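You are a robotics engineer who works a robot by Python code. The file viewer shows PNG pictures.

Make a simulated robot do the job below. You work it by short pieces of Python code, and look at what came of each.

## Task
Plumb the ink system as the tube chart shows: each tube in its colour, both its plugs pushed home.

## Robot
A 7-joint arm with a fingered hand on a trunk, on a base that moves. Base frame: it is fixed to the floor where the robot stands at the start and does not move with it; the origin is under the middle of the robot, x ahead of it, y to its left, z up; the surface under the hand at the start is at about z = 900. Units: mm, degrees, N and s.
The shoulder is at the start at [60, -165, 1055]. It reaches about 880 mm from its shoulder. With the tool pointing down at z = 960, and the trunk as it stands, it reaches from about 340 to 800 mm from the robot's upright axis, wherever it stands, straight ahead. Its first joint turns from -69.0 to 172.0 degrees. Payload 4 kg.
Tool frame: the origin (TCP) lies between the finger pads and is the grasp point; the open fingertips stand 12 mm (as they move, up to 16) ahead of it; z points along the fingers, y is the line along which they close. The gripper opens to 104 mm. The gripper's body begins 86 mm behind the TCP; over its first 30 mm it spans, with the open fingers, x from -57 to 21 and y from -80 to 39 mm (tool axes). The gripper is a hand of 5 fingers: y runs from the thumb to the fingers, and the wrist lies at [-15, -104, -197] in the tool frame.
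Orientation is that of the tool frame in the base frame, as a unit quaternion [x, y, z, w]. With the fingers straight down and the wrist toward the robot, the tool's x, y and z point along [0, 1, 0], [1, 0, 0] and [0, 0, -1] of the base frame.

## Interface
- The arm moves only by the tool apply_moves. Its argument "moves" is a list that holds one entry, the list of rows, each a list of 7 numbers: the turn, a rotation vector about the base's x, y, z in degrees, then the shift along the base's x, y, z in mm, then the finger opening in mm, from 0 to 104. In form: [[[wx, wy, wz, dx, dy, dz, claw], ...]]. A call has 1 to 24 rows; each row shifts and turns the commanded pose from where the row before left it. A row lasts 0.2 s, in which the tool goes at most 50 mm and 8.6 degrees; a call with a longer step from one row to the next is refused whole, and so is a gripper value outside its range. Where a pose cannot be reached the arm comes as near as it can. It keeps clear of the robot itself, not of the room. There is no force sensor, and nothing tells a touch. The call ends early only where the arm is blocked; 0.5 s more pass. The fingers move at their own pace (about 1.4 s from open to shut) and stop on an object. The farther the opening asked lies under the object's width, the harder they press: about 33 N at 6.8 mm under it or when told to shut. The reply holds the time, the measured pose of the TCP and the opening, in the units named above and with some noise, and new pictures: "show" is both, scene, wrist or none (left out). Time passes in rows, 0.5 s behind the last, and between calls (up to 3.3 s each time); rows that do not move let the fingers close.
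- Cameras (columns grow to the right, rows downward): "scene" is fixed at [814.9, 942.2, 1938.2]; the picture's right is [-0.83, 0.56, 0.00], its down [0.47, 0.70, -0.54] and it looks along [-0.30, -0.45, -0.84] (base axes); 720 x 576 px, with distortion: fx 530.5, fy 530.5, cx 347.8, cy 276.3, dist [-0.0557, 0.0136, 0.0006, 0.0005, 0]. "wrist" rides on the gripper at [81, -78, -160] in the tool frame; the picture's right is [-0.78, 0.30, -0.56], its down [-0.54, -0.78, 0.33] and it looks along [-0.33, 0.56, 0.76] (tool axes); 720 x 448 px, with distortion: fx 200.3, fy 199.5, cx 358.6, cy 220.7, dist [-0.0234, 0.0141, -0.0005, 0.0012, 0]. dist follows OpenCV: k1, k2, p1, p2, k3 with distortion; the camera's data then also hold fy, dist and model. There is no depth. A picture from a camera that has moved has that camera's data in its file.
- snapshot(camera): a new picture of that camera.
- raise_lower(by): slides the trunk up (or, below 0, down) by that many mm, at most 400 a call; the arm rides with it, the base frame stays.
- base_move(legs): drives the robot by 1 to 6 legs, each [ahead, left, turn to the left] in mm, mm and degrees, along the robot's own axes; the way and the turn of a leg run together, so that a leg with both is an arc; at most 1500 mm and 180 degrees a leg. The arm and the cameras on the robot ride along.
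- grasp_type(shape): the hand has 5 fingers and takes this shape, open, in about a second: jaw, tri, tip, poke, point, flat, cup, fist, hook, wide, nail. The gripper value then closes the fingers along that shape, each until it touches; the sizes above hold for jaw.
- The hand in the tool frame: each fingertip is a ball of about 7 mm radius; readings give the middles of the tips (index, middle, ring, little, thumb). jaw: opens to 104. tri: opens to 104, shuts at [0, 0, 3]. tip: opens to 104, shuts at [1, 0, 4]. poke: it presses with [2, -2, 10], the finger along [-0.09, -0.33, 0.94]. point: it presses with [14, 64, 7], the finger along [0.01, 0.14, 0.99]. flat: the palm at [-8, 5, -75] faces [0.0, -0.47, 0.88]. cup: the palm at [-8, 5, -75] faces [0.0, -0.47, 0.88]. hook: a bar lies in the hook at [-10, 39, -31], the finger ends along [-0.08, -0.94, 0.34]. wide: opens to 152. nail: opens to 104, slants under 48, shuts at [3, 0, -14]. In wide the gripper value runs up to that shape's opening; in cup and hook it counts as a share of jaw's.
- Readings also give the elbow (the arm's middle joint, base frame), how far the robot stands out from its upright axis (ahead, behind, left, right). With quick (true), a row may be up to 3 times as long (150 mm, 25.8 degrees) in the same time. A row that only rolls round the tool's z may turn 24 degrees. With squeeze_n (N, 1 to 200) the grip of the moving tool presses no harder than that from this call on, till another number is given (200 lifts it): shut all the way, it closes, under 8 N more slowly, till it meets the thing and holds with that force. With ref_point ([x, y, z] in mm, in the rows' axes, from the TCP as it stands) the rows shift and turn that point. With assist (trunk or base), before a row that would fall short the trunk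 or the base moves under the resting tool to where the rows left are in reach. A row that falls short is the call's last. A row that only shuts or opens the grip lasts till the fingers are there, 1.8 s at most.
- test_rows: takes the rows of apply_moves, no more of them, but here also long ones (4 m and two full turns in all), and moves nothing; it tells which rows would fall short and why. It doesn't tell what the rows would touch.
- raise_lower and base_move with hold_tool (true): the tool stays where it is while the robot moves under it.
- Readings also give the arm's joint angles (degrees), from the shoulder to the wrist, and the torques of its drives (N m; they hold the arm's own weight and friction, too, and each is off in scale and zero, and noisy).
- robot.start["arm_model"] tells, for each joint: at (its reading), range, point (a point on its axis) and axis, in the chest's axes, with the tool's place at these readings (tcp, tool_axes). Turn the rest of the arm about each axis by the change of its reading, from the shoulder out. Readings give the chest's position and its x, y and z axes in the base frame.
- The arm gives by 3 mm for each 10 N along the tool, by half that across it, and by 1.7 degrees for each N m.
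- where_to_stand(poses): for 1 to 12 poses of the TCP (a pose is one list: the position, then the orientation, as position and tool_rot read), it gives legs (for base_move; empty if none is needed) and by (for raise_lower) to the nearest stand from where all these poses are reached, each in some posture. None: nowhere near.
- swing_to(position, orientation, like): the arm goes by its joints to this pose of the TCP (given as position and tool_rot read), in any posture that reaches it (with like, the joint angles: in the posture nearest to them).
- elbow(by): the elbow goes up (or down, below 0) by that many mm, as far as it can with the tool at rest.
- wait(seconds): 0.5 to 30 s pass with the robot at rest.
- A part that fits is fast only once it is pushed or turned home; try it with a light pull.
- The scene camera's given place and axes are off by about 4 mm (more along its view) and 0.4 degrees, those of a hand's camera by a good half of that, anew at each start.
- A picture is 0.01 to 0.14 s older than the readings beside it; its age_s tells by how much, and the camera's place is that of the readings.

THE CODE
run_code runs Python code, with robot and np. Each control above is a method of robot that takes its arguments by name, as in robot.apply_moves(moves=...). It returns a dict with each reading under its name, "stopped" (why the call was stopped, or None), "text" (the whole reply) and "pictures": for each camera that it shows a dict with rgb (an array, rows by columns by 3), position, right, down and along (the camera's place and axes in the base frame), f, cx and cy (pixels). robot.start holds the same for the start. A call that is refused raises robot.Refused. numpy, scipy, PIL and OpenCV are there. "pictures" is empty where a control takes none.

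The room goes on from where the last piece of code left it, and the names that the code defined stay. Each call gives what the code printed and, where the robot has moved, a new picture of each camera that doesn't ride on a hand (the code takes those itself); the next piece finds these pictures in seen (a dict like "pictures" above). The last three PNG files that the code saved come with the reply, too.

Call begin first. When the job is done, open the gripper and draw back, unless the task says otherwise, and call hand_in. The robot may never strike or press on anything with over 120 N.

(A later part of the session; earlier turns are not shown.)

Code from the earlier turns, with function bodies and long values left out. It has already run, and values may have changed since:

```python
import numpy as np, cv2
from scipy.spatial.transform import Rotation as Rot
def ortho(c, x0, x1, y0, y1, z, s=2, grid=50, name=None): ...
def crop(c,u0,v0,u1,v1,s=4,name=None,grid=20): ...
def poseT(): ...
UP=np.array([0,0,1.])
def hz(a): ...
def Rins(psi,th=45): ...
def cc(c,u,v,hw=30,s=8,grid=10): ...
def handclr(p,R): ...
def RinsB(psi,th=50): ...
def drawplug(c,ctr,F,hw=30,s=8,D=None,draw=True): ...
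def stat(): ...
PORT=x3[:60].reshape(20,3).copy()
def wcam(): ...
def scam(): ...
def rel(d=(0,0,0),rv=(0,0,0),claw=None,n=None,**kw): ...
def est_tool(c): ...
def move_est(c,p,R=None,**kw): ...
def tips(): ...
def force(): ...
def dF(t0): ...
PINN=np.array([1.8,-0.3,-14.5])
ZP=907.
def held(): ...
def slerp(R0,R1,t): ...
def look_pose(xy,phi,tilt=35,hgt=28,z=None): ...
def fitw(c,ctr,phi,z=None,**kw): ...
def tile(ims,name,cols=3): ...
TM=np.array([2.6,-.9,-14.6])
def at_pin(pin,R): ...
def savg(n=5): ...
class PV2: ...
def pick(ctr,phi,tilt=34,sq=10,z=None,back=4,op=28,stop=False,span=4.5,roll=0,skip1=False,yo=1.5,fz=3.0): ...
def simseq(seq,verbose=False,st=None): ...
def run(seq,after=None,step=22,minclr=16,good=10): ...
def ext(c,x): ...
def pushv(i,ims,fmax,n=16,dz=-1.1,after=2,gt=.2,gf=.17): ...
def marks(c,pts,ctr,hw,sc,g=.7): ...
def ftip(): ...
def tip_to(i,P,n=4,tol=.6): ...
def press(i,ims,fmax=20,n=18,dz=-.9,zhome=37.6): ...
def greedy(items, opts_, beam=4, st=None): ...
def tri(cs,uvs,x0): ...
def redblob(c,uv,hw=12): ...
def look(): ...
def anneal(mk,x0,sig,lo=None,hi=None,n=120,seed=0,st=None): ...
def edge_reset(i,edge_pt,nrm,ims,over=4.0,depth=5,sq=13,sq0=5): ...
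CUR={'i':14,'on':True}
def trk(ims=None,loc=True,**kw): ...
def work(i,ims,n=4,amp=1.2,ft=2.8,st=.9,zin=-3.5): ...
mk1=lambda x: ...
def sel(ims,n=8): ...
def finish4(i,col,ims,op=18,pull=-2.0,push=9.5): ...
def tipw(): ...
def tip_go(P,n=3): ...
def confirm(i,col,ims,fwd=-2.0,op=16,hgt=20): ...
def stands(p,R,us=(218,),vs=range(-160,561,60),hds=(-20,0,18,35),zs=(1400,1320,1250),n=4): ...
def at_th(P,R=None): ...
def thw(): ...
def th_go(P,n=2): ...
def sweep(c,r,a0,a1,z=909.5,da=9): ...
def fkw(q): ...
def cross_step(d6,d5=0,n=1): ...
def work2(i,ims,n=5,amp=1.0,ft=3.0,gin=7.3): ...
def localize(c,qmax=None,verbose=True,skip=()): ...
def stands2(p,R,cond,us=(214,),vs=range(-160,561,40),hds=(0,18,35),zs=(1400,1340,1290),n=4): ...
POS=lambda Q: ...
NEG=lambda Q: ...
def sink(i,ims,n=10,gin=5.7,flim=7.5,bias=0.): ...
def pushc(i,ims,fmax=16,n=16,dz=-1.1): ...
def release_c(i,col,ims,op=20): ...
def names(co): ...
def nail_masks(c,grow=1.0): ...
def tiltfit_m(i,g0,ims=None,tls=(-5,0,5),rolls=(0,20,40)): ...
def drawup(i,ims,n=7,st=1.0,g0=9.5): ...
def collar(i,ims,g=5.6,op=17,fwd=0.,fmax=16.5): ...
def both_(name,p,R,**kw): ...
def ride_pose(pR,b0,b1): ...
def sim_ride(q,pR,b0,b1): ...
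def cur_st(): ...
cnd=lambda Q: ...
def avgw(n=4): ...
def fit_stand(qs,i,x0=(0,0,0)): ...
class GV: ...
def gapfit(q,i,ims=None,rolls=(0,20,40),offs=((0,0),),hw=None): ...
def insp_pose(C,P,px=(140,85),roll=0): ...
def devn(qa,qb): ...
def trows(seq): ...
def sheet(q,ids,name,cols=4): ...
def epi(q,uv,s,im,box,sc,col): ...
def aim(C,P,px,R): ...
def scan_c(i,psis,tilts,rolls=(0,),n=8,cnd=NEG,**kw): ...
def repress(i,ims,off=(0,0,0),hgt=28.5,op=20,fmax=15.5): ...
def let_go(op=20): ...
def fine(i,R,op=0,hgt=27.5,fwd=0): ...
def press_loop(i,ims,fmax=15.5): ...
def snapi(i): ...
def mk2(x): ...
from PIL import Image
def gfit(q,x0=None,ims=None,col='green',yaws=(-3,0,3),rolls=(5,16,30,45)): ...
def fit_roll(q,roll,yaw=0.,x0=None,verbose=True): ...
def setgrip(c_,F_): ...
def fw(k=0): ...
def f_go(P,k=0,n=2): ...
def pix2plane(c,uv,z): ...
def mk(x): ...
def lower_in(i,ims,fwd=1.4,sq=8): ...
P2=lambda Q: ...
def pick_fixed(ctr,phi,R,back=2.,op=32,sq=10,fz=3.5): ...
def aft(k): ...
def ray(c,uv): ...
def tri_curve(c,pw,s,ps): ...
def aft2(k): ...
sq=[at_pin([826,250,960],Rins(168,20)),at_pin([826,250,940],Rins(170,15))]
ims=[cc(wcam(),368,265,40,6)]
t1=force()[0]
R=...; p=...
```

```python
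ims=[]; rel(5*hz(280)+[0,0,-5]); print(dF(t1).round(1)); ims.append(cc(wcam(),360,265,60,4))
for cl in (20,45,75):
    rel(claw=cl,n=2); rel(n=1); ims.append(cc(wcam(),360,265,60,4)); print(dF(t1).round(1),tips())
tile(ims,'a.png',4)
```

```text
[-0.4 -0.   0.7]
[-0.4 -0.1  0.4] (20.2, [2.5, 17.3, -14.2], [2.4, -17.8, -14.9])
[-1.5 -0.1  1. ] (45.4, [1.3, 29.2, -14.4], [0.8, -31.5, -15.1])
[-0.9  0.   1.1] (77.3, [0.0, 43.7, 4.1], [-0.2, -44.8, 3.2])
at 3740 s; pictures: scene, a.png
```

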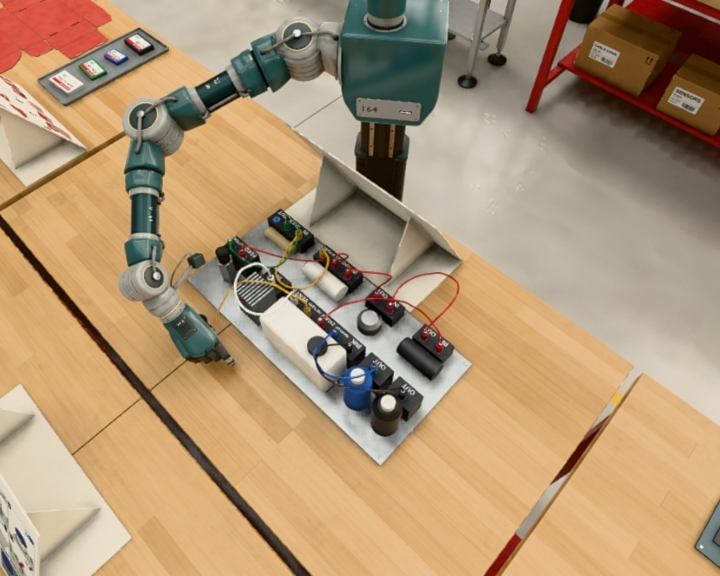

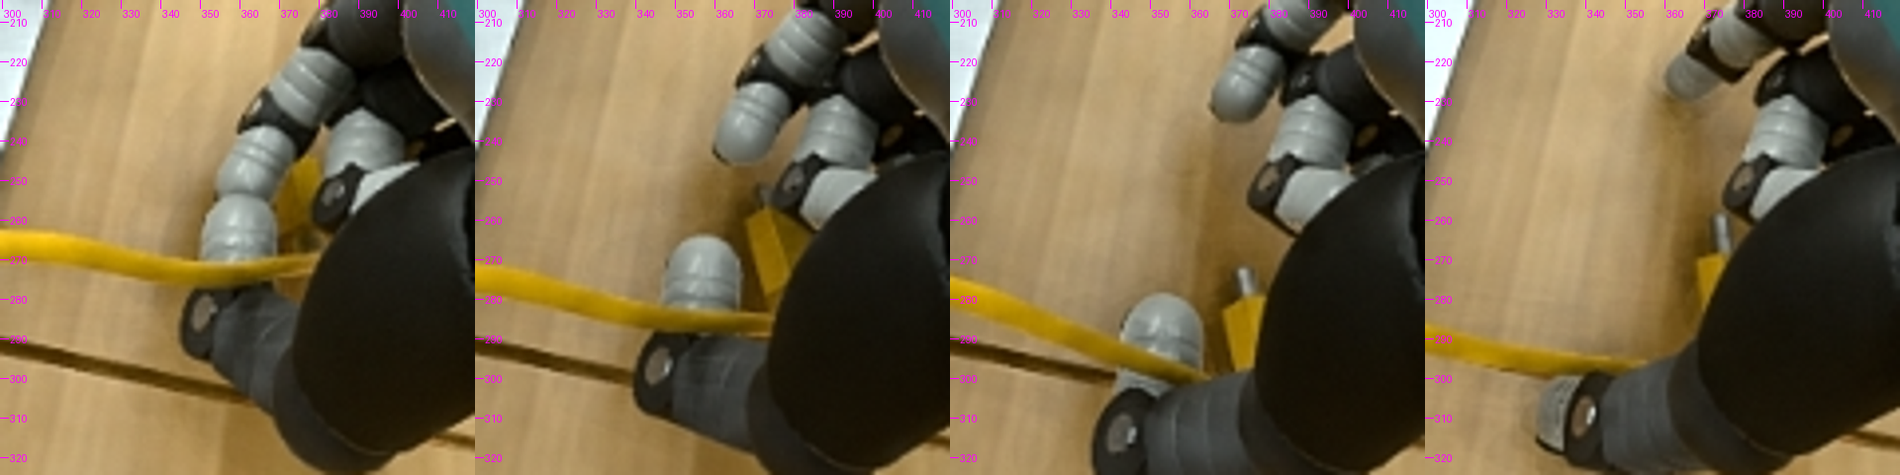

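```python
rel(12*hz(262)+[0,0,3]); rel(6*hz(262)+[0,0,45]); rel(22*hz(350)+[0,0,10],claw=40); rel(n=3); c=avgw(3); s=savg(4)
tile([cc(c,340,245,100,4),ortho(s,720,920,80,320,907,s=3.4)],'a.png',2); stat()
```

```text
t 3744.0 tcp [849.72 188.31 976.9 ] q [ 67.  63. -80.  73. -60.  58. 136.] elb [ 658. -131. 1238.] open 40.7 clr [71. 84.] chest [ 217.  108. 1300.]
at 3744 s; pictures: scene, a.png
```

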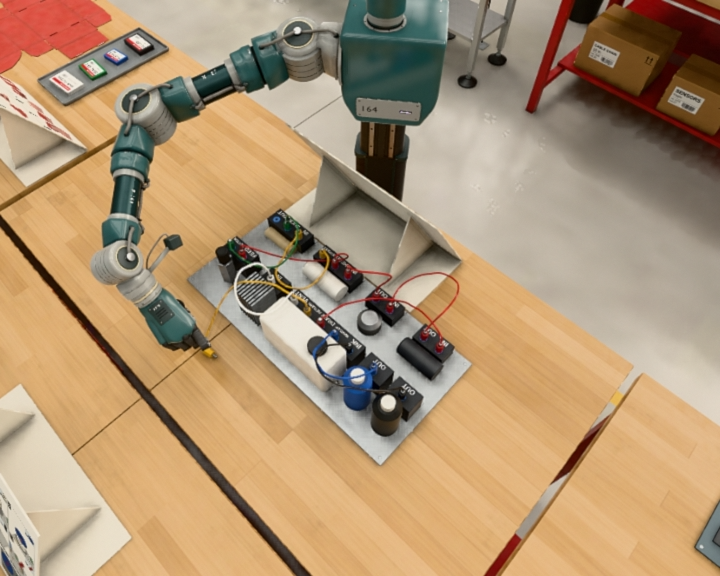

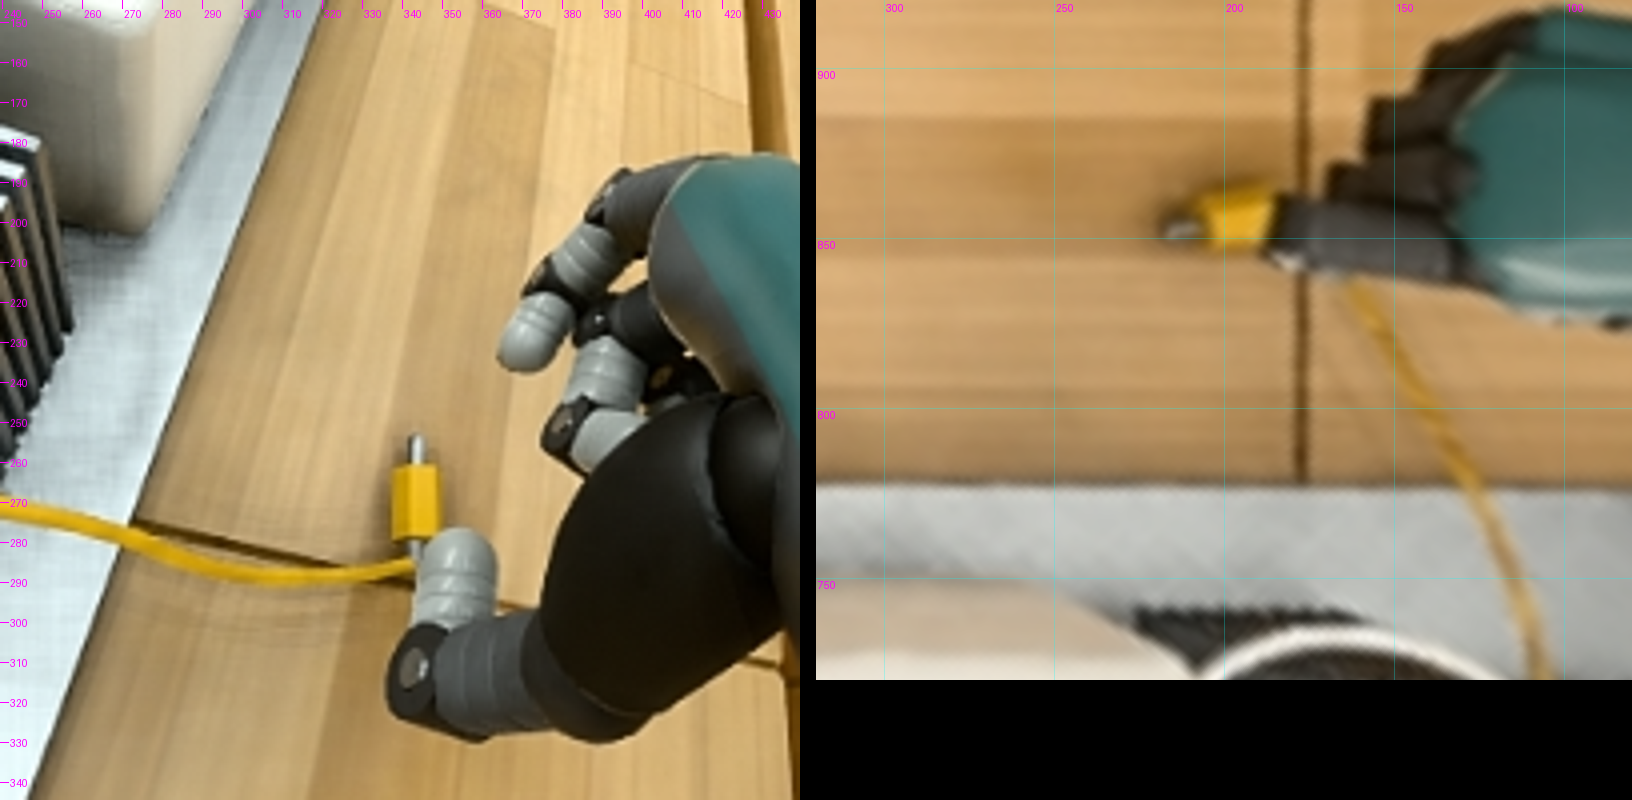

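```python
ctr,F,x,rs=fitw(c,np.array([855,197,ZP]),100,span=6,dphi=(-10,0,10)); print(ctr,x,rs); ph=x[2]
def mk(y):
    return [at_pin([855,195,990],Rins(150,28)),('b',214,y[0],35,y[1]),at_pin([850,190,960],Rins(120,32)),at_pin([855,194,907],Rins(ph+4,33)),at_pin([875,230,935],Rins(108,34)),at_pin([915,300,945],Rins(112,34))]
for y in ((300,1400),(340,1400),(380,1400),(420,1400),(380,1350)):
    print(y); simseq(mk(y),True)
R=RinsB(88,60); p=PORT[19]+27*UP-R@TM; o=stands2(p,R,POS,us=(160,214),vs=range(80,281,40),hds=(35,),zs=(1400,),n=28)
```

```text
[855.38 196.42 907.  ] [855.38 196.42  99.58  -2.43] 8.0298316583359
(300, 1400)
   [855. 195. 990.] q[ 64.  64. -79.  71. -53.  51. 151.] clr 69 fing 82 marg 21 j6 51 err 0.0 score 23.2
   ('b', 214, 300, 35, 1400) q[ 45.  69. -74.  52. -33.  60. 116.] clr 69 fing 0 marg 21 j6 51 err 0.1 score 23.1
   [850. 190. 960.] q[ 30.  76. -71.  69. -13.  30. 124.] clr 101 fing 53 marg 48 j6 30 err 0.0 score 23.6
   [855. 194. 907.] q[ 18.  71. -63.  69.   3.  15. 115.] clr 38 fing -0 marg 52 j6 15 err 0.1 score 18.2
   [875. 230. 935.] q[ 34.  71. -76.  68.  -6.  18. 126.] clr 76 fing 28 marg 46 j6 18 err 0.1 score 23.3
   [915. 300. 945.] q[ 50.  61. -87.  58. -16.  22. 138.] clr 82 fing 31 marg 34 j6 19 err 0.0 score 23.3
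(340, 1400)
   [855. 195. 990.] q[ 64.  64. -79.  71. -53.  51. 151.] clr 69 fing 82 marg 21 j6 51 err 0.0 score 23.2
   ('b', 214, 340, 35, 1400) q[ 43.  70. -74.  47. -30.  65. 112.] clr 69 fing 0 marg 21 j6 51 err 0.1 score 23.1
   [850. 190. 960.] q[ 27.  78. -71.  64.  -7.  36. 118.] clr 101 fing 53 marg 49 j6 36 err 0.0 score 23.6
   [855. 194. 907.] q[ 17.  73. -64.  65.  10.  21. 110.] clr 38 fing -0 marg 57 j6 21 err 0.1 score 18.3
   [875. 230. 935.] q[ 30.  73. -74.  65.  -1.  23. 121.] clr 76 fing 28 marg 51 j6 23 err 0.0 score 23.5
   [915. 300. 945.] q[ 46.  64. -84.  56. -14.  26. 134.] clr 82 fing 31 marg 38 j6 24 err 0.0 score 23.4
(380, 1400)
   [855. 195. 990.] q[ 64.  64. -79.  71. -53.  51. 151.] clr 69 fing 82 marg 21 j6 51 err 0.0 score 23.2
   ('b', 214, 380, 35, 1400) q[ 42.  70. -74.  40. -28.  71. 107.] clr 69 fing 0 marg 21 j6 51 err 0.1 score 23.1
   [850. 190. 960.] q[ 25.  78. -71.  59.  -3.  42. 114.] clr 101 fing 53 marg 42 j6 42 err 0.0 score 23.5
   [855. 194. 907.] q[ 16.  74. -66.  60.  14.  27. 107.] clr 38 fing -0 marg 58 j6 27 err 0.0 score 18.4
   [875. 230. 935.] q[ 27.  74. -72.  60.   3.  29. 117.] clr 76 fing 28 marg 55 j6 29 err 0.0 score 23.6
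   [915. 300. 945.] q[ 42.  66. -80.  53. -12.  31. 130.] clr 82 fing 31 marg 42 j6 29 err 0.0 score 23.5
(420, 1400)
   [855. 195. 990.] q[ 64.  64. -79.  71. -53.  51. 151.] clr 69 fing 82 marg 21 j6 51 err 0.0 score 23.2
   ('b', 214, 420, 35, 1400) q[ 41.  67. -74.  29. -26.  78. 102.] clr 69 fing 0 marg 21 j6 51 err 0.1 score 23.1
   [850. 190. 960.] q[ 22.  78. -69.  51.  -1.  49. 111.] clr 101 fing 53 marg 32 j6 49 err 0.0 score 23.4
   [855. 194. 907.] q[ 14.  73. -66.  53.  15.  34. 107.] clr 38 fing -0 marg 51 j6 34 err 0.0 score 18.4
   [875. 230. 935.] q[ 23.  74. -70.  55.   4.  35. 115.] clr 76 fing 28 marg 53 j6 35 err 0.1 score 23.5
   [915. 300. 945.] q[ 38.  67. -76.  49. -10.  36. 127.] clr 82 fing 31 marg 45 j6 35 err 0.0 score 23.5
(380, 1350)
   [855. 195. 990.] q[ 64.  64. -79.  71. -53.  51. 151.] clr 69 fing 82 marg 21 j6 51 err 0.0 score 23.2
   ('b', 214, 380, 35, 1350) q[ 46.  77. -75.  50. -29.  70. 113.] clr 67 fing 0 marg 21 j6 51 err 0.1 score 23.1
   [850. 190. 960.] q[ 33.  86. -77.  67.  -4.  40. 118.] clr 101 fing 53 marg 51 j6 40 err 0.0 score 23.6
   [855. 194. 907.] q[ 25.  82. -76.  70.  19.  25. 107.] clr 38 fing -0 marg 58 j6 25 err 0.1 score 18.4
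   [875. 230. 935.] q[ 35.  81. -79.  70.   1.  26. 122.] clr 76 fing 28 marg 50 j6 26 err 0.1 score 23.5
   [915. 300. 945.] q[ 49.  73. -84.  63. -17.  28. 138.] clr 82 fing 31 marg 34 j6 27 err 0.0 score 23.4
   s 52 (160, 160, 35, 1400) [  5.  84. -64.  93. -19.  64. -36.] clr 122
   s 50 (160, 120, 35, 1400) [ 11.  82. -67.  96. -22.  60. -30.] clr 122
   s 48 (160, 80, 35, 1400) [-14.  72. -31.  98. -39.  62. -14.] clr 122
   s 48 (160, 200, 35, 1400) [-12.  86. -51.  89. -18.  69. -41.] clr 122
   s 45 (214, 280, 35, 1400) [ 18.  91. -97.  87.  -9.  71. -59.] clr 122
   s 45 (214, 160, 35, 1400) [  35.   87. -104.  101.  -14.   56.  -44.] clr 122
   s 42 (214, 120, 35, 1400) [  40.   84. -106.  104.  -15.   51.  -40.] clr 122
   s 40 (214, 80, 35, 1400) [  3.  80. -62. 106. -26.  49. -27.] clr 122
   s 39 (160, 240, 35, 1400) [  40.   88. -109.   84.  -12.   73.  -49.] clr 122
   s 38 (160, 280, 35, 1400) [ 12.  88. -83.  79. -11.  78. -53.] clr 122
   s 17 (214, 200, 35, 1400) [-50.  88. -20.  97. -15.  62. -47.] clr 122
   s 8 (214, 240, 35, 1400) [  65.   91. -140.   93.  -11.   66.  -54.] clr 122
at 3744 s; pictures: none, as the robot has not moved
```

```python
sq=mk((340,1400)); sq[1]=('b',210,340,35,1400); print(run(sq[:3]))
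move_est(wcam(),*look_pose([855.4,196.4],ph+4,33,hgt=30)); c=wcam(); ctr,F,x,rs=fitw(c,np.array([855.4,196.4,ZP]),ph,span=5,dphi=(-8,0,8)); print(x,rs); stat()
tile([Image.fromarray(c['rgb']),drawplug(c,ctr,F,40,6)],'a.png',2)
```

```text
t 3755.5 tcp [845.3 194.8 947.2] q [ 26.  79. -69.  66.  -8.  35. 118.] elb [ 577.   -4. 1326.] open 40.5 clr [101.  56.] chest [ 215.  339. 1400.]
True
[852.7  196.96  98.97  -2.33] 8.370935312306806
t 3756.8 tcp [842.28 195.97 924.  ] q [ 13.  80. -61.  74.  14.  18. 108.] elb [ 565.  -14. 1321.] open 40.5 clr [51. 32.] chest [ 215.  339. 1400.]
at 3757 s; pictures: scene, a.png
```

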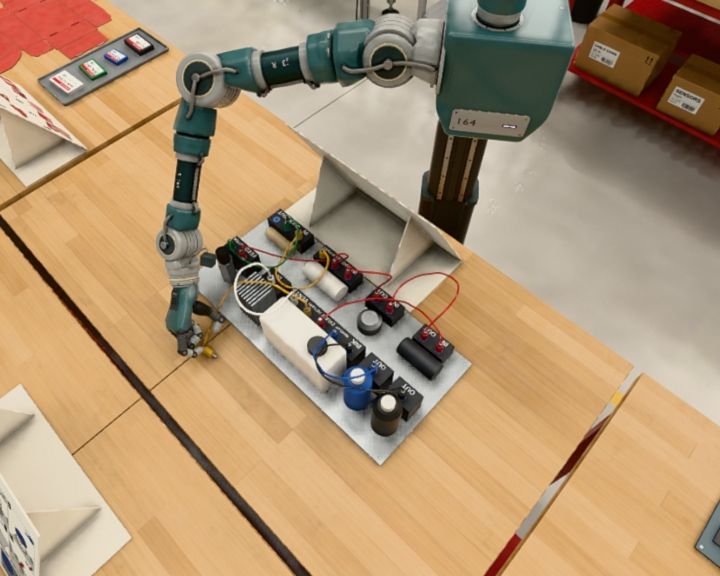

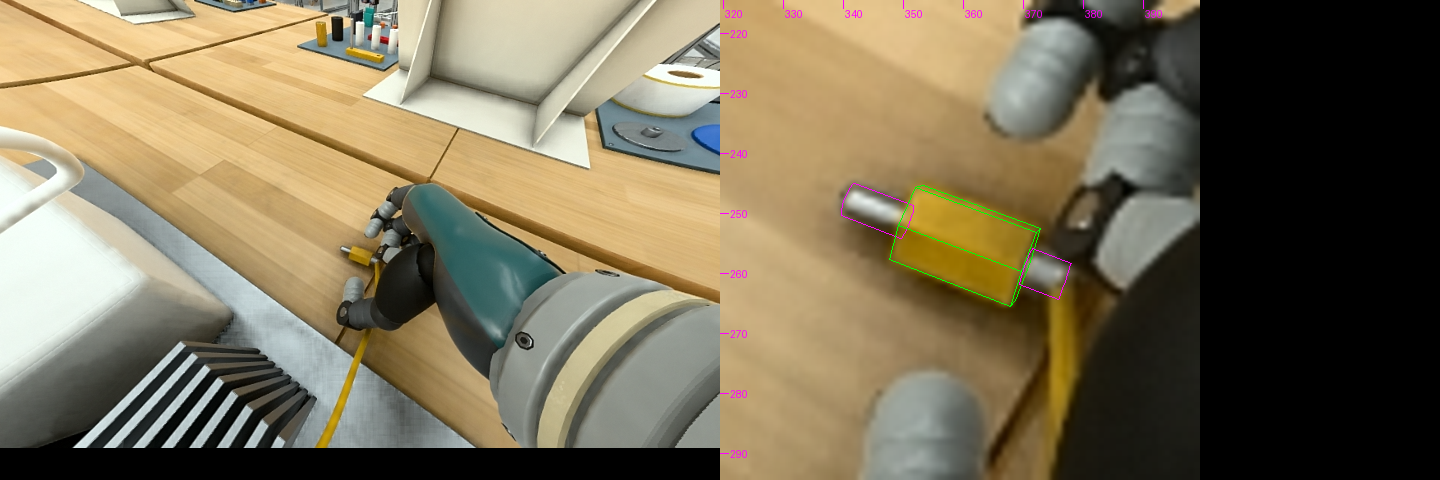

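```python
ok=pick(ctr,99,tilt=34,roll=0,yo=0,fz=4.0,back=4.5,sq=12); print(ok); stat()
```

```text
fit1 [852.7  196.97  99.02  -2.35] 8.6
fit2 [855.15 197.59  98.51  -0.11] 8.3
touch [-0.5 -1.1  0.   1.5  3.1  3.9  5.4] pin [854.24 191.87 908.35]
fit3 [852.49 196.7   97.06  -0.47] 8.1 in tool [  5.49  -0.9  -10.54]
(9.8, [3.9, 10.9, -14.3], [2.3, -13.6, -14.8])
(7.9, [3.2, 10.5, -12.3], [1.6, -13.5, -14.7])
  fit2 [(61, -5.0, 61), (56, -2.5, 59), (52, 0.0, 61), (50, 2.5, 66), (48, 5.0, 71), (44, 7.5, 80)]
  grip: along 3.8 shallow 2.0 theta 55.6 yaw -1.9 off flats 23
     tip [23.37 -2.22  1.98]
True
t 3766.9 tcp [855.06 198.71 905.  ] q [ 12.  76. -59.  71.  18.  16. 106.] elb [ 563.   -6. 1304.] open 7.9 clr [34. 13.] chest [ 214.  338. 1399.]
at 3767 s; pictures: scene, pk.png
```

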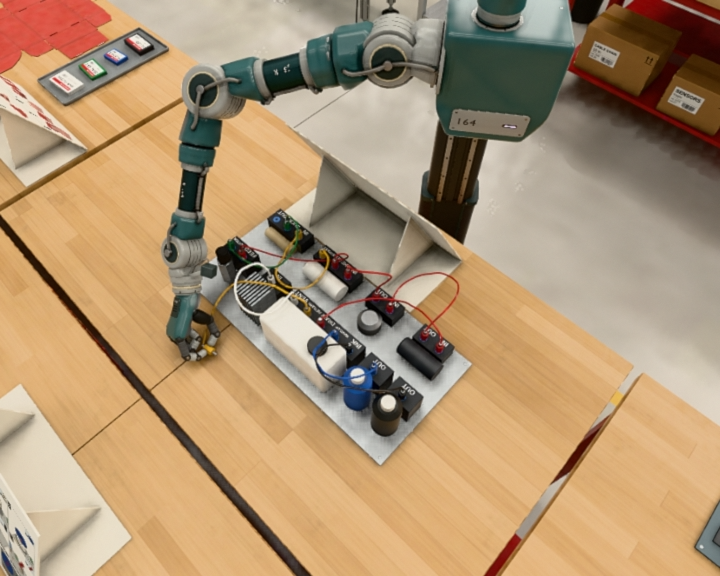

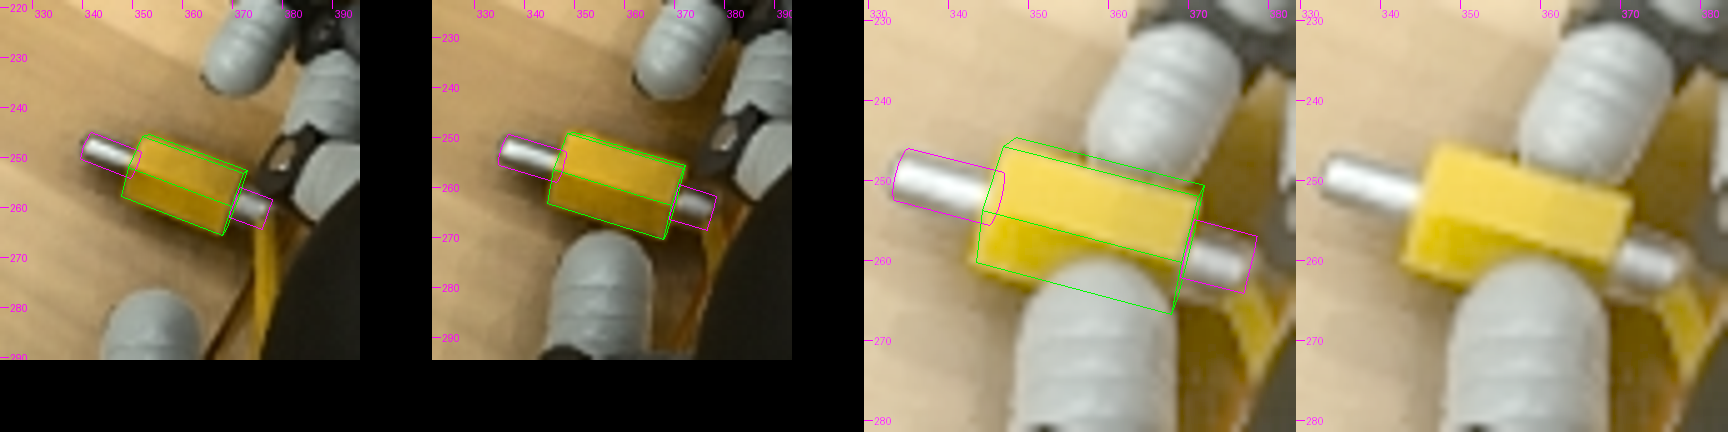

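```python
sq=[at_pin([880,235,935],Rins(106,34)),at_pin([915,300,945],Rins(110,34)),at_pin([925,350,950],Rins(112,34))]; print(simseq(sq,True)[0]); ims=[]
def aft2(k):
    ims.append(cc(wcam(),350,260,70,3)); ims.append(crop(scam(),190,260,350,420,3)); return held()
print(run(sq,aft2,step=22)); CUR['tube']=True; trk(ims); tile(ims,'a.png',4)
```

```text
[880. 235. 935.] q[ 33.  72. -76.  64.  -1.  22. 122.] clr 54 fing 19 marg 50 j6 19 err 0.1 score 23.1
   [915. 300. 945.] q[ 47.  64. -85.  56. -12.  24. 134.] clr 84 fing 33 marg 38 j6 23 err 0.0 score 23.4
   [925. 350. 950.] q[ 53.  59. -90.  54. -17.  24. 139.] clr 91 fing 40 marg 33 j6 24 err 0.0 score 23.4
23.54812084026846
t 3770.6 tcp [922.92 357.39 938.  ] q [ 53.  60. -90.  57. -18.  22. 140.] elb [ 640.   93. 1284.] open 7.9 clr [94. 43.] chest [ 215.  340. 1397.]
True
  fit2 [(60, -5.0, 65), (55, -2.5, 64), (50, 0.0, 68), (45, 2.5, 72), (39, 5.0, 77), (40, 7.5, 84)]
  grip: along 3.8 shallow 1.8 theta 55.4 yaw -2.4 off flats 22
     tip [23.43 -2.41  1.95]
at 3771 s; pictures: scene, a.png
```

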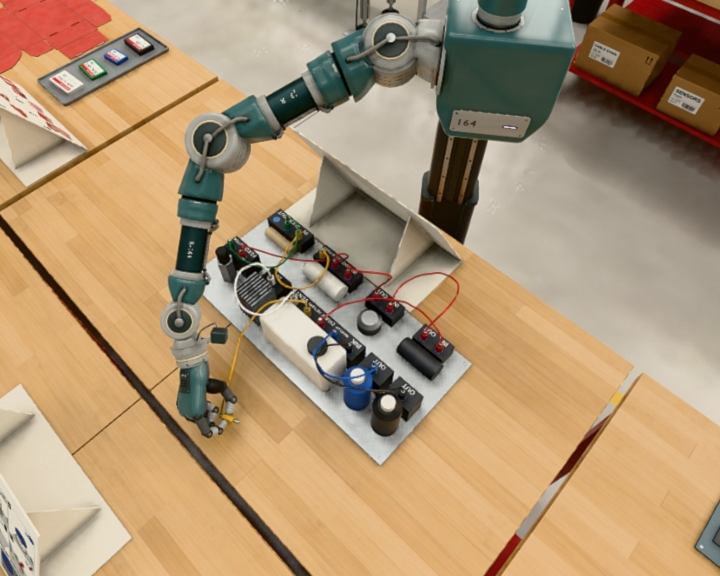

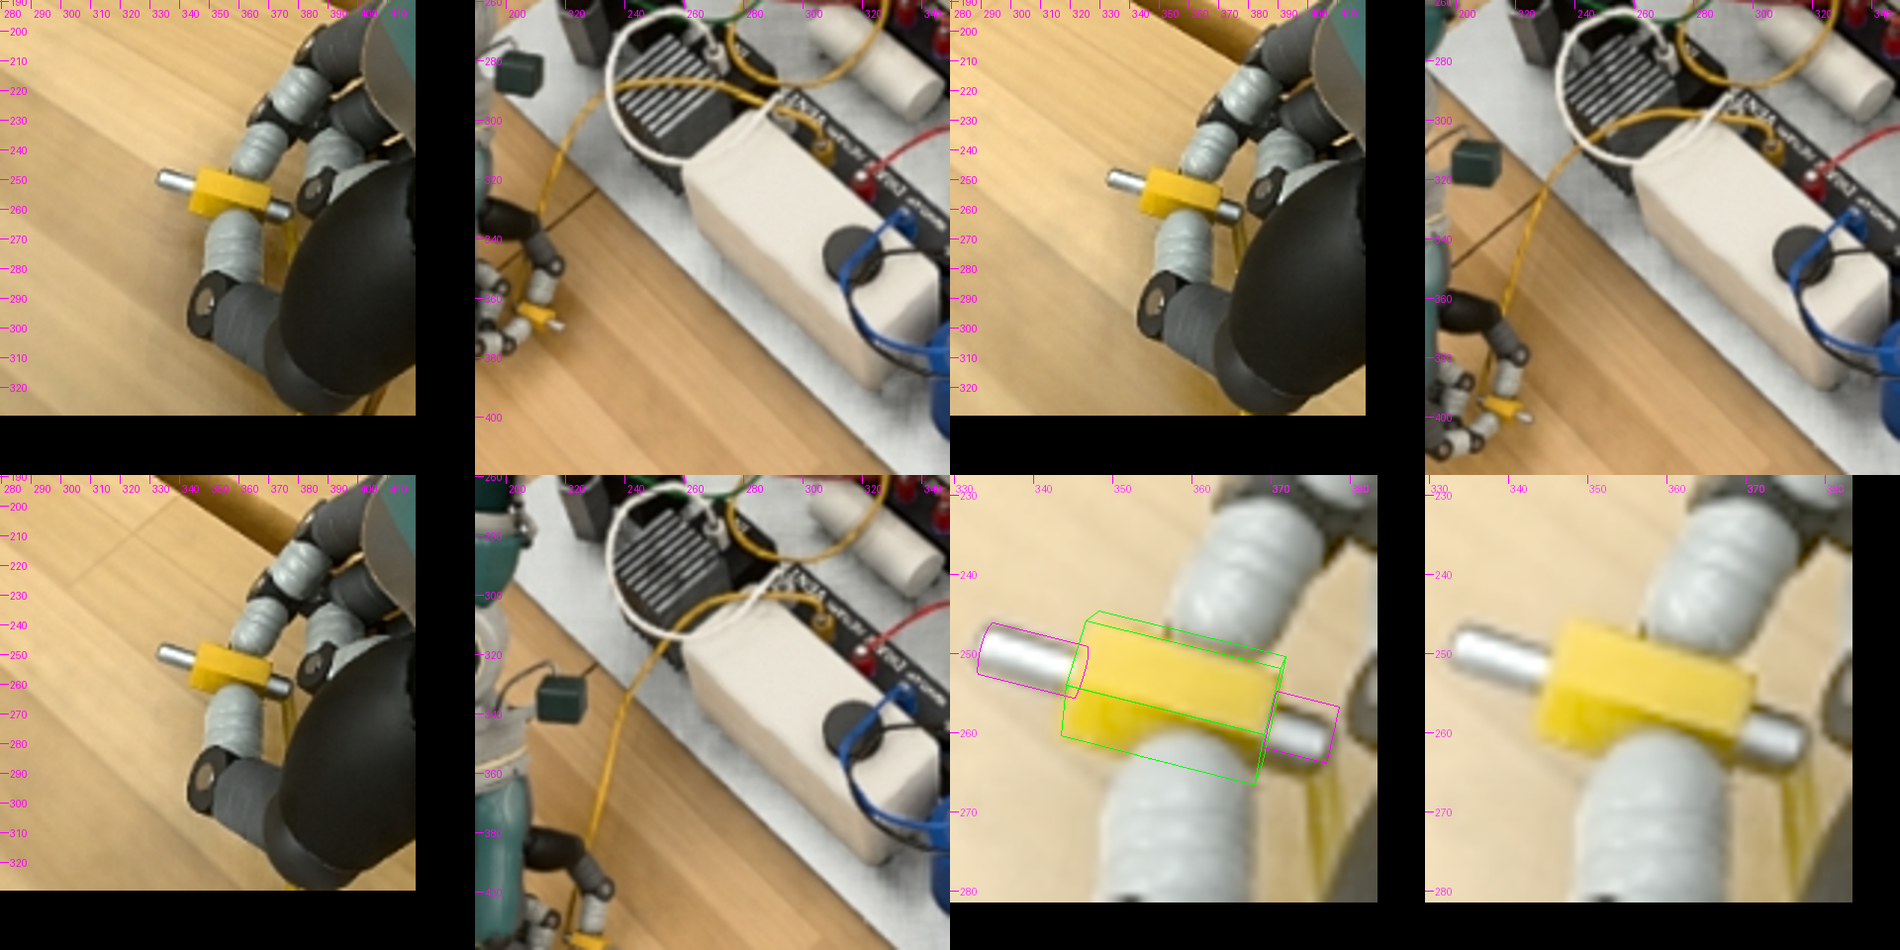

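```python
sq=[at_pin([930,352,1000],Rins(114,34)),at_pin([935,375,1050],Rins(116,34))]; print(simseq(sq,True)[0]); ims=[]
def aft2(k):
    ims.append(wcam()['rgb']); ims[-1]=Image.fromarray(ims[-1]); ims.append(crop(scam(),190,260,350,420,3)); return held()
print(run(sq,aft2,step=18)); im2=[]; trk(im2); tile(ims,'a.png',2)
```

```text
[ 930.  352. 1000.] q[ 62.  64. -97.  60. -22.  25. 147.] clr 144 fing 93 marg 25 j6 25 err 0.0 score 23.2
   [ 935.  375. 1050.] q[  73.   65. -103.   64.  -29.   26.  157.] clr 155 fing 118 marg 15 j6 25 err 0.0 score 19.2
19.594121244017455
t 3772.8 tcp [ 935.59  379.81 1038.3 ] q [  74.   66. -104.   67.  -31.   25.  159.] elb [ 648.   80. 1351.] open 7.9 clr [161. 146.] chest [ 215.  340. 1399.]
True
  fit2 [(71, -5.0, 98), (66, -2.5, 98), (61, 0.0, 99), (56, 2.5, 99), (51, 5.0, 102), (47, 7.5, 110)]
  grip: along 3.8 shallow 2.4 theta 61.4 yaw 0.1 off flats 23
     tip [24.69 -1.46  0.27]
at 3773 s; pictures: scene, a.png
```

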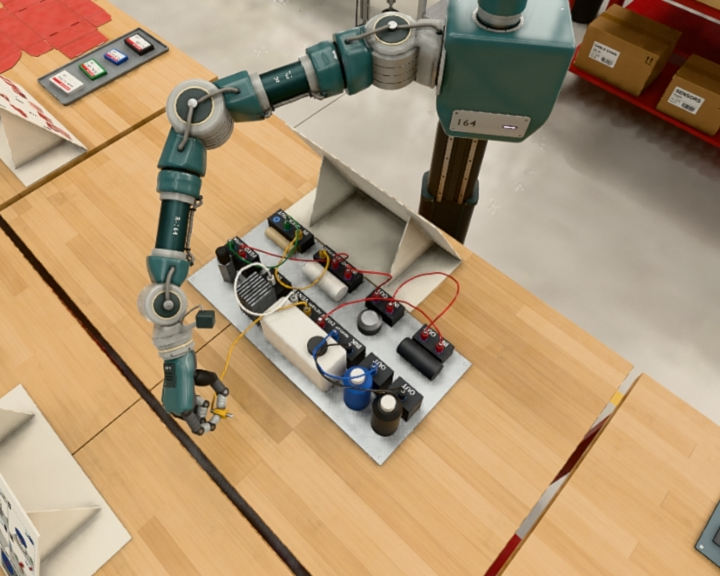

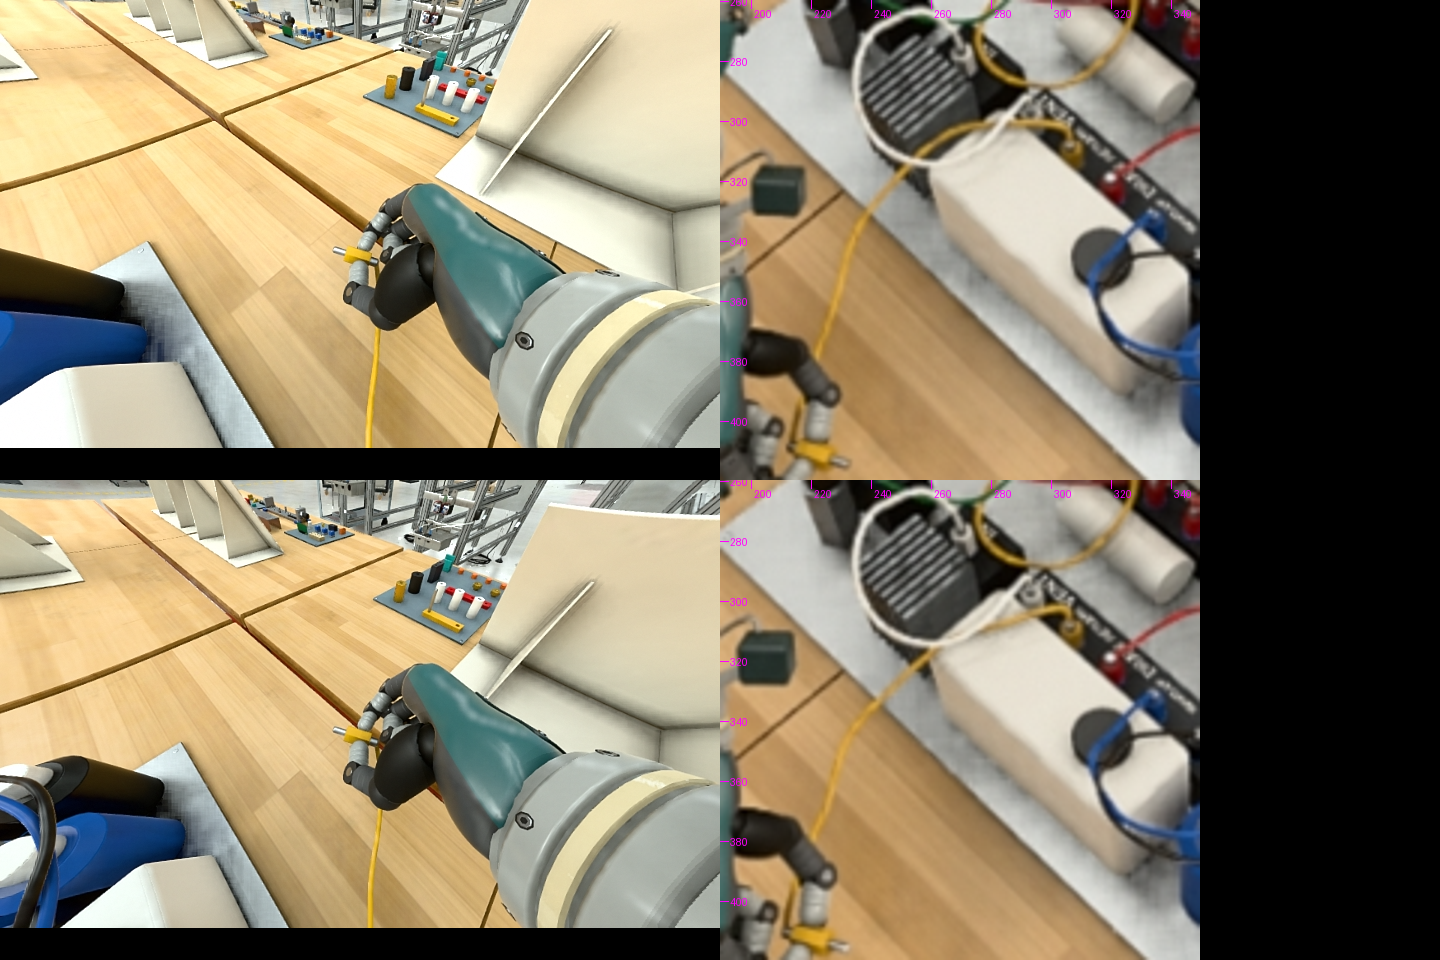

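```python
for cand in ([at_pin([915,410,1080],Rins(135,36)),at_pin([895,430,1115],Rins(150,36))],[at_pin([915,410,1080],Rins(140,30)),at_pin([895,430,1115],Rins(160,25))]):
    print(simseq(cand,True)[0])
```

```text
[ 915.  410. 1080.] q[ 73.  59. -98.  55. -28.  47. 145.] clr 160 fing 153 marg 19 j6 34 err 0.1 score 23.2
   [ 895.  430. 1115.] q[ 78.  54. -98.  49. -30.  62. 140.] clr 161 fing 159 marg 30 j6 55 err 0.0 score 23.4
23.701280507514497
   [ 915.  410. 1080.] q[  76.   58. -100.   55.  -33.   48.  143.] clr 161 fing 151 marg 19 j6 32 err 0.0 score 23.3
   [ 895.  430. 1115.] q[  81.   53. -100.   52.  -37.   62.  133.] clr 163 fing 160 marg 32 j6 53 err 0.0 score 23.4
23.734989634063623
at 3773 s; pictures: none, as the robot has not moved
```

```python
sq=[at_pin([915,405,1080],Rins(130,36)),at_pin([895,420,1115],Rins(142,36))]; ims=[]
def aft2(k):
    ims.append(cc(wcam(),350,260,70,3)); ims.append(crop(scam(),200,260,360,420,4)); return held()
print(run(sq,aft2,step=18)); trk(ims); tile(ims,'a.png',3)
```

```text
t 3774.9 tcp [ 889.51  425.27 1101.9 ] q [  79.   61. -100.   62.  -33.   51.  148.] elb [ 663.  107. 1364.] open 7.8 clr [165. 162.] chest [ 215.  341. 1399.]
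True
  fit2 [(70, -5.0, 81), (65, -2.5, 78), (60, 0.0, 79), (55, 2.5, 81), (50, 5.0, 88), (44, 7.5, 97)]
  grip: along 3.7 shallow 4.5 theta 61.3 yaw -0.3 off flats 30
     tip [23.63 -1.62  2.1 ]
at 3775 s; pictures: scene, a.png
```

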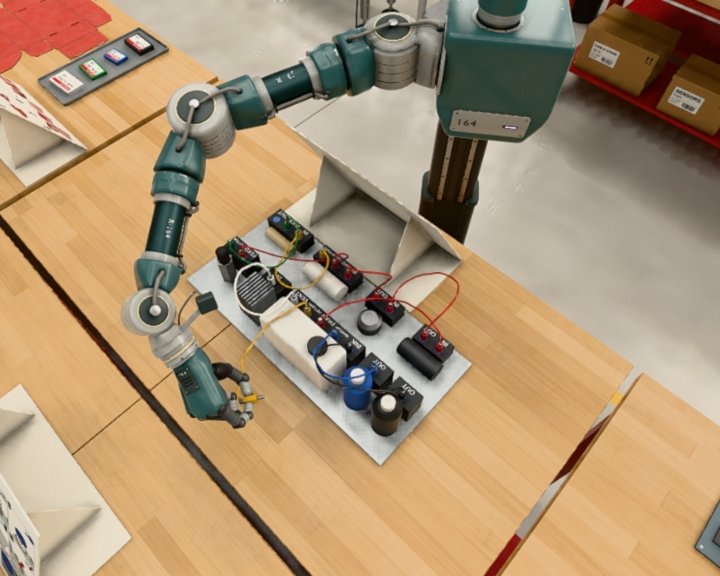

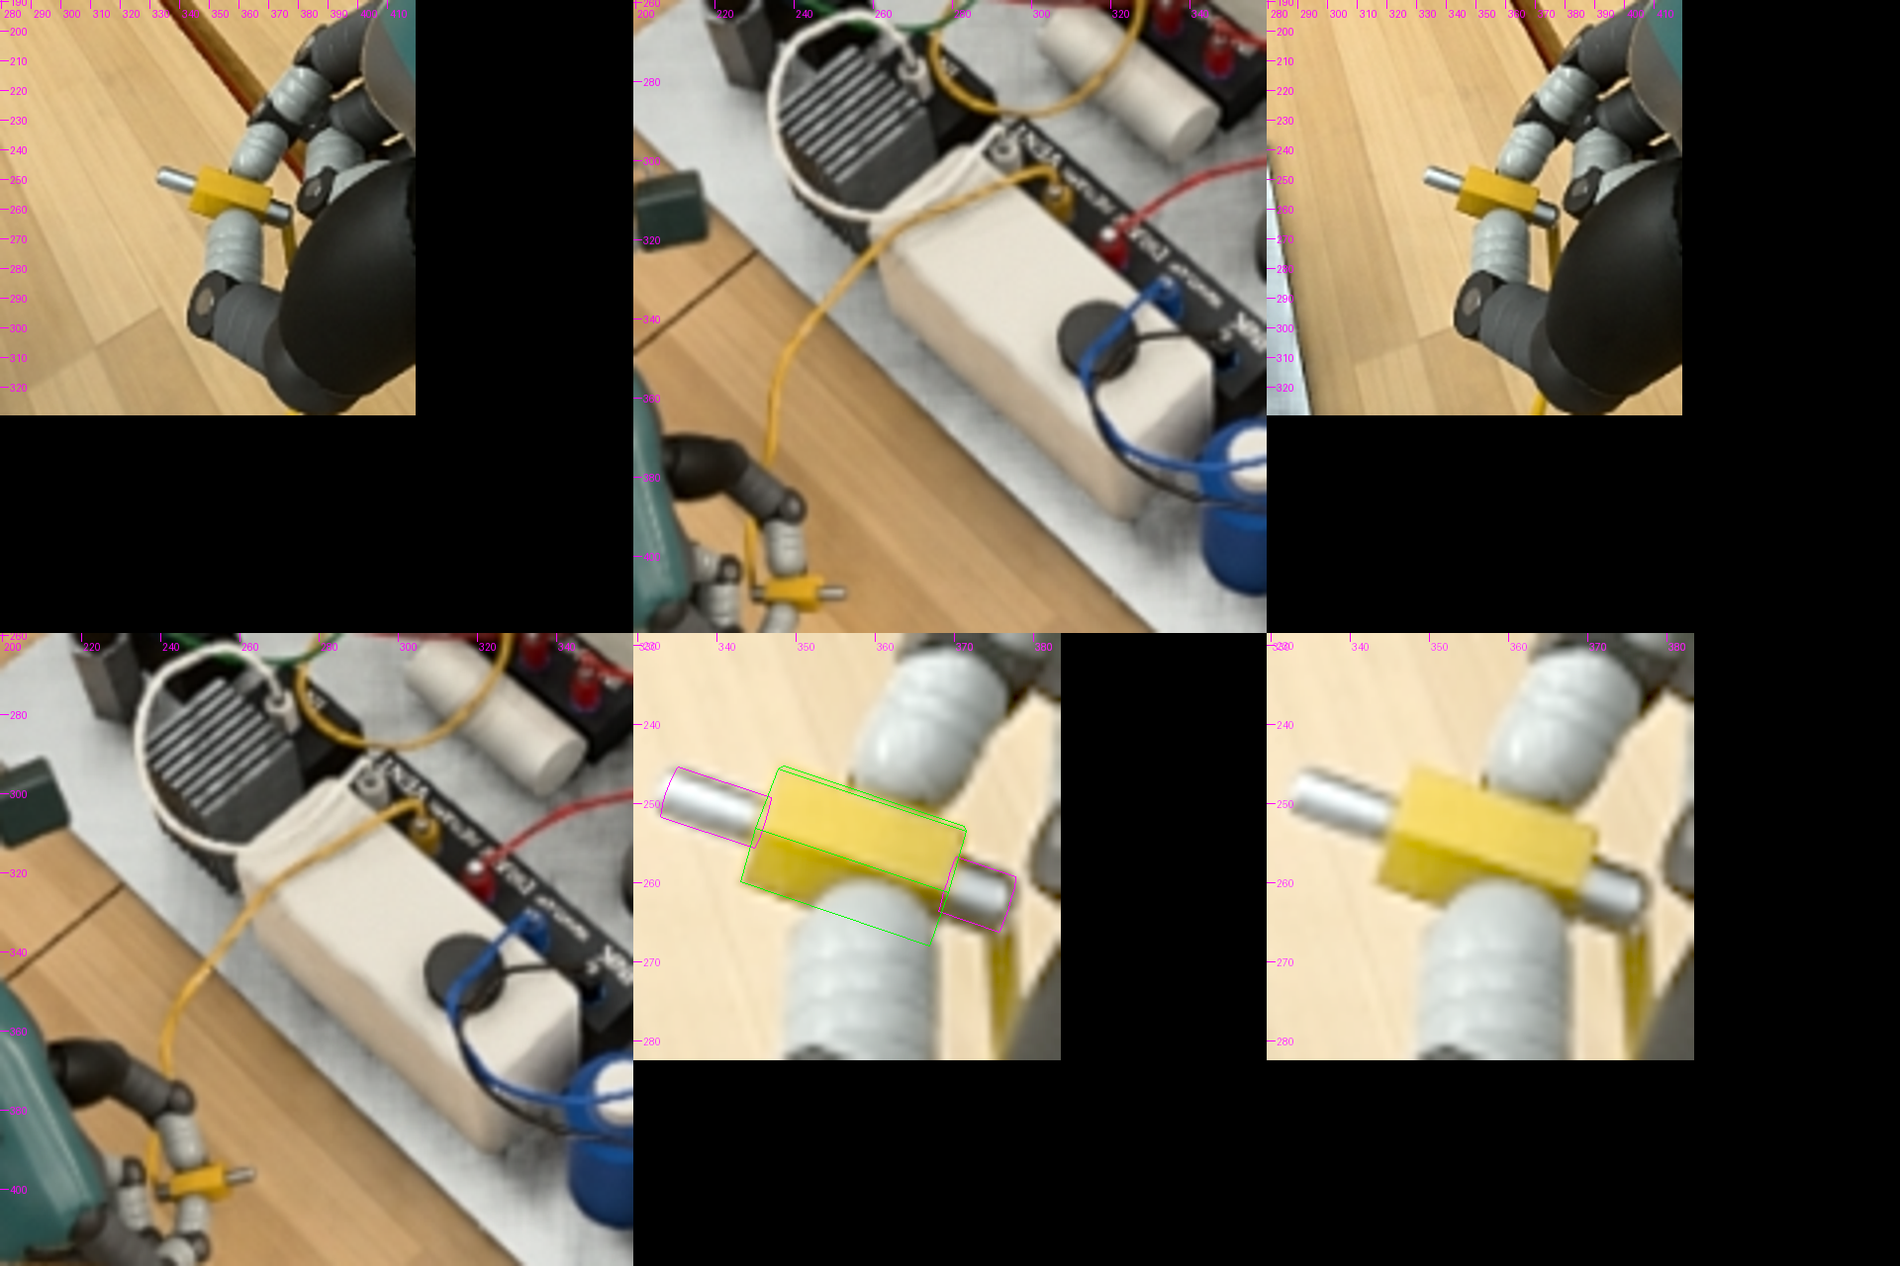

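```python
R0=poseT()[1]; Ri=RinsB(88,58)
PT=[(830,380,1225),(725,325,1285),(625,225,1270),(570,135,1195),(542,75,1100),(530,57,1015),(528,56,962)]
def mk(x,kb=2):
    fr=list(np.clip(x[:5],0,1))+[1,1]; s=[]
    for k,(P,f) in enumerate(zip(PT,fr)):
        R=slerp(R0,Ri,f)
        if k<5: R=Rot.from_rotvec([0,0,x[5+k]],degrees=True).as_matrix()@R
        s.append(at_pin(P,R))
        if k==kb and abs(x[10]-340)>15: s.append(('b',210,x[10],35,1400))
    return s
for kb,vb in ((2,340),(2,260),(1,200),(3,160)):
    x=[.25,.5,.8,1,1,0,0,0,0,0,vb]; print(kb,vb); print(simseq(mk(x,kb),True)[0])
```

```text
2 340
   [ 830.  380. 1225.] q[ 83.  77. -90.  82. -31.  57. 121.] clr 166 fing 168 marg 29 j6 52 err 0.0 score 23.4
   [ 725.  325. 1285.] q[ 84.  96. -86. 103. -24.  65.  89.] clr 174 fing 221 marg 41 j6 58 err 0.0 score 23.5
   [ 625.  225. 1270.] q[ 88. 115. -93. 112. -22.  87.  40.] clr 180 fing 254 marg 28 j6 68 err 0.0 score 23.4
   [ 570.  135. 1195.] q[  92.  125. -107.  108.  -36.  102.   -1.] clr 80 fing 197 marg 13 j6 90 err 0.0 score 17.2
   [ 542.   75. 1100.] q[  94.  125. -124.   97.  -44.  101.  -20.] clr 55 fing 127 marg 13 j6 101 err 0.0 score 17.0
   [ 530.   57. 1015.] q[ 104.  120. -144.   85.  -47.   95.  -32.] clr 64 fing 51 marg 3 j6 95 err 0.0 score 4.0
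   [528.  56. 962.] q[ 132.  138. -144.   76.  -73.  113.  -26.] clr 37 fing 10 marg 1 j6 113 err 0.0 score 1.9
2.2320477853922696
2 260
   [ 830.  380. 1225.] q[ 83.  77. -90.  82. -31.  57. 121.] clr 166 fing 168 marg 29 j6 52 err 0.0 score 23.4
   [ 725.  325. 1285.] q[ 84.  96. -86. 103. -24.  65.  89.] clr 174 fing 221 marg 41 j6 58 err 0.0 score 23.5
   [ 625.  225. 1270.] q[ 88. 115. -93. 112. -22.  87.  40.] clr 180 fing 254 marg 28 j6 68 err 0.0 score 23.4
   ('b', 210, 260, 35, 1400) q[ 88. 106. -93. 118. -23.  73.  46.] clr 181 fing 0 marg 26 j6 73 err 0.0 score 23.4
   [ 570.  135. 1195.] q[  88.  119. -107.  118.  -33.   87.    4.] clr 80 fing 197 marg 25 j6 76 err 0.0 score 23.3
   [ 542.   75. 1100.] q[  87.  119. -124.  109.  -39.   85.  -16.] clr 55 fing 127 marg 23 j6 85 err 0.0 score 23.1
   [ 530.   57. 1015.] q[  93.  111. -145.   98.  -37.   78.  -30.] clr 64 fing 51 marg 2 j6 78 err 0.0 score 3.2
   [528.  56. 962.] q[  65.   91. -141.   90.  -12.   68.  -54.] clr 57 fing 10 marg 5 j6 68 err 0.1 score 7.4
3.549711829603903
1 200
   [ 830.  380. 1225.] q[ 83.  77. -90.  82. -31.  57. 121.] clr 166 fing 168 marg 29 j6 52 err 0.0 score 23.4
   [ 725.  325. 1285.] q[ 84.  96. -86. 103. -24.  65.  89.] clr 174 fing 221 marg 41 j6 58 err 0.0 score 23.5
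   ('b', 210, 200, 35, 1400) q[ 85.  78. -86. 104. -32.  48. 101.] clr 176 fing 0 marg 39 j6 48 err 0.0 score 23.5
   [ 625.  225. 1270.] q[ 80.  98. -86. 121. -23.  63.  49.] clr 176 fing 254 marg 23 j6 50 err 0.0 score 23.3
   [ 570.  135. 1195.] q[ 77. 111. -99. 123. -29.  74.   5.] clr 80 fing 197 marg 21 j6 65 err 0.0 score 23.3
   [ 542.   75. 1100.] q[  73.  111. -116.  115.  -32.   71.  -16.] clr 55 fing 127 marg 22 j6 71 err 0.0 score 23.1
   [ 530.   57. 1015.] q[  73.  100. -133.  105.  -25.   64.  -34.] clr 64 fing 51 marg 14 j6 64 err 0.0 score 18.0
   [528.  56. 962.] q[  71.   88. -143.   97.  -12.   60.  -48.] clr 57 fing 10 marg 4 j6 60 err 0.0 score 5.4
5.827335241538737
3 160
   [ 830.  380. 1225.] q[ 83.  77. -90.  82. -31.  57. 121.] clr 166 fing 168 marg 29 j6 52 err 0.0 score 23.4
   [ 725.  325. 1285.] q[ 84.  96. -86. 103. -24.  65.  89.] clr 174 fing 221 marg 41 j6 58 err 0.0 score 23.5
   [ 625.  225. 1270.] q[ 88. 115. -93. 112. -22.  87.  40.] clr 180 fing 254 marg 28 j6 68 err 0.0 score 23.4
   [ 570.  135. 1195.] q[  92.  125. -107.  108.  -36.  102.   -1.] clr 80 fing 197 marg 13 j6 90 err 0.0 score 17.2
   ('b', 210, 160, 35, 1400) q[  95.  107. -113.  125.  -34.   70.   14.] clr 80 fing 0 marg 13 j6 70 err 0.0 score 17.1
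   [ 542.   75. 1100.] q[  90.  110. -128.  119.  -37.   69.   -6.] clr 55 fing 127 marg 19 j6 69 err 0.0 score 23.0
   [ 530.   57. 1015.] q[  82.   98. -140.  109.  -26.   59.  -29.] clr 64 fing 51 marg 7 j6 59 err 0.0 score 9.3
   [528.  56. 962.] q[  75.   84. -146.  100.  -10.   55.  -46.] clr 57 fing 10 marg 1 j6 55 err 0.1 score 2.3
2.5987099721742206
at 3775 s; pictures: none, as the robot has not moved
```

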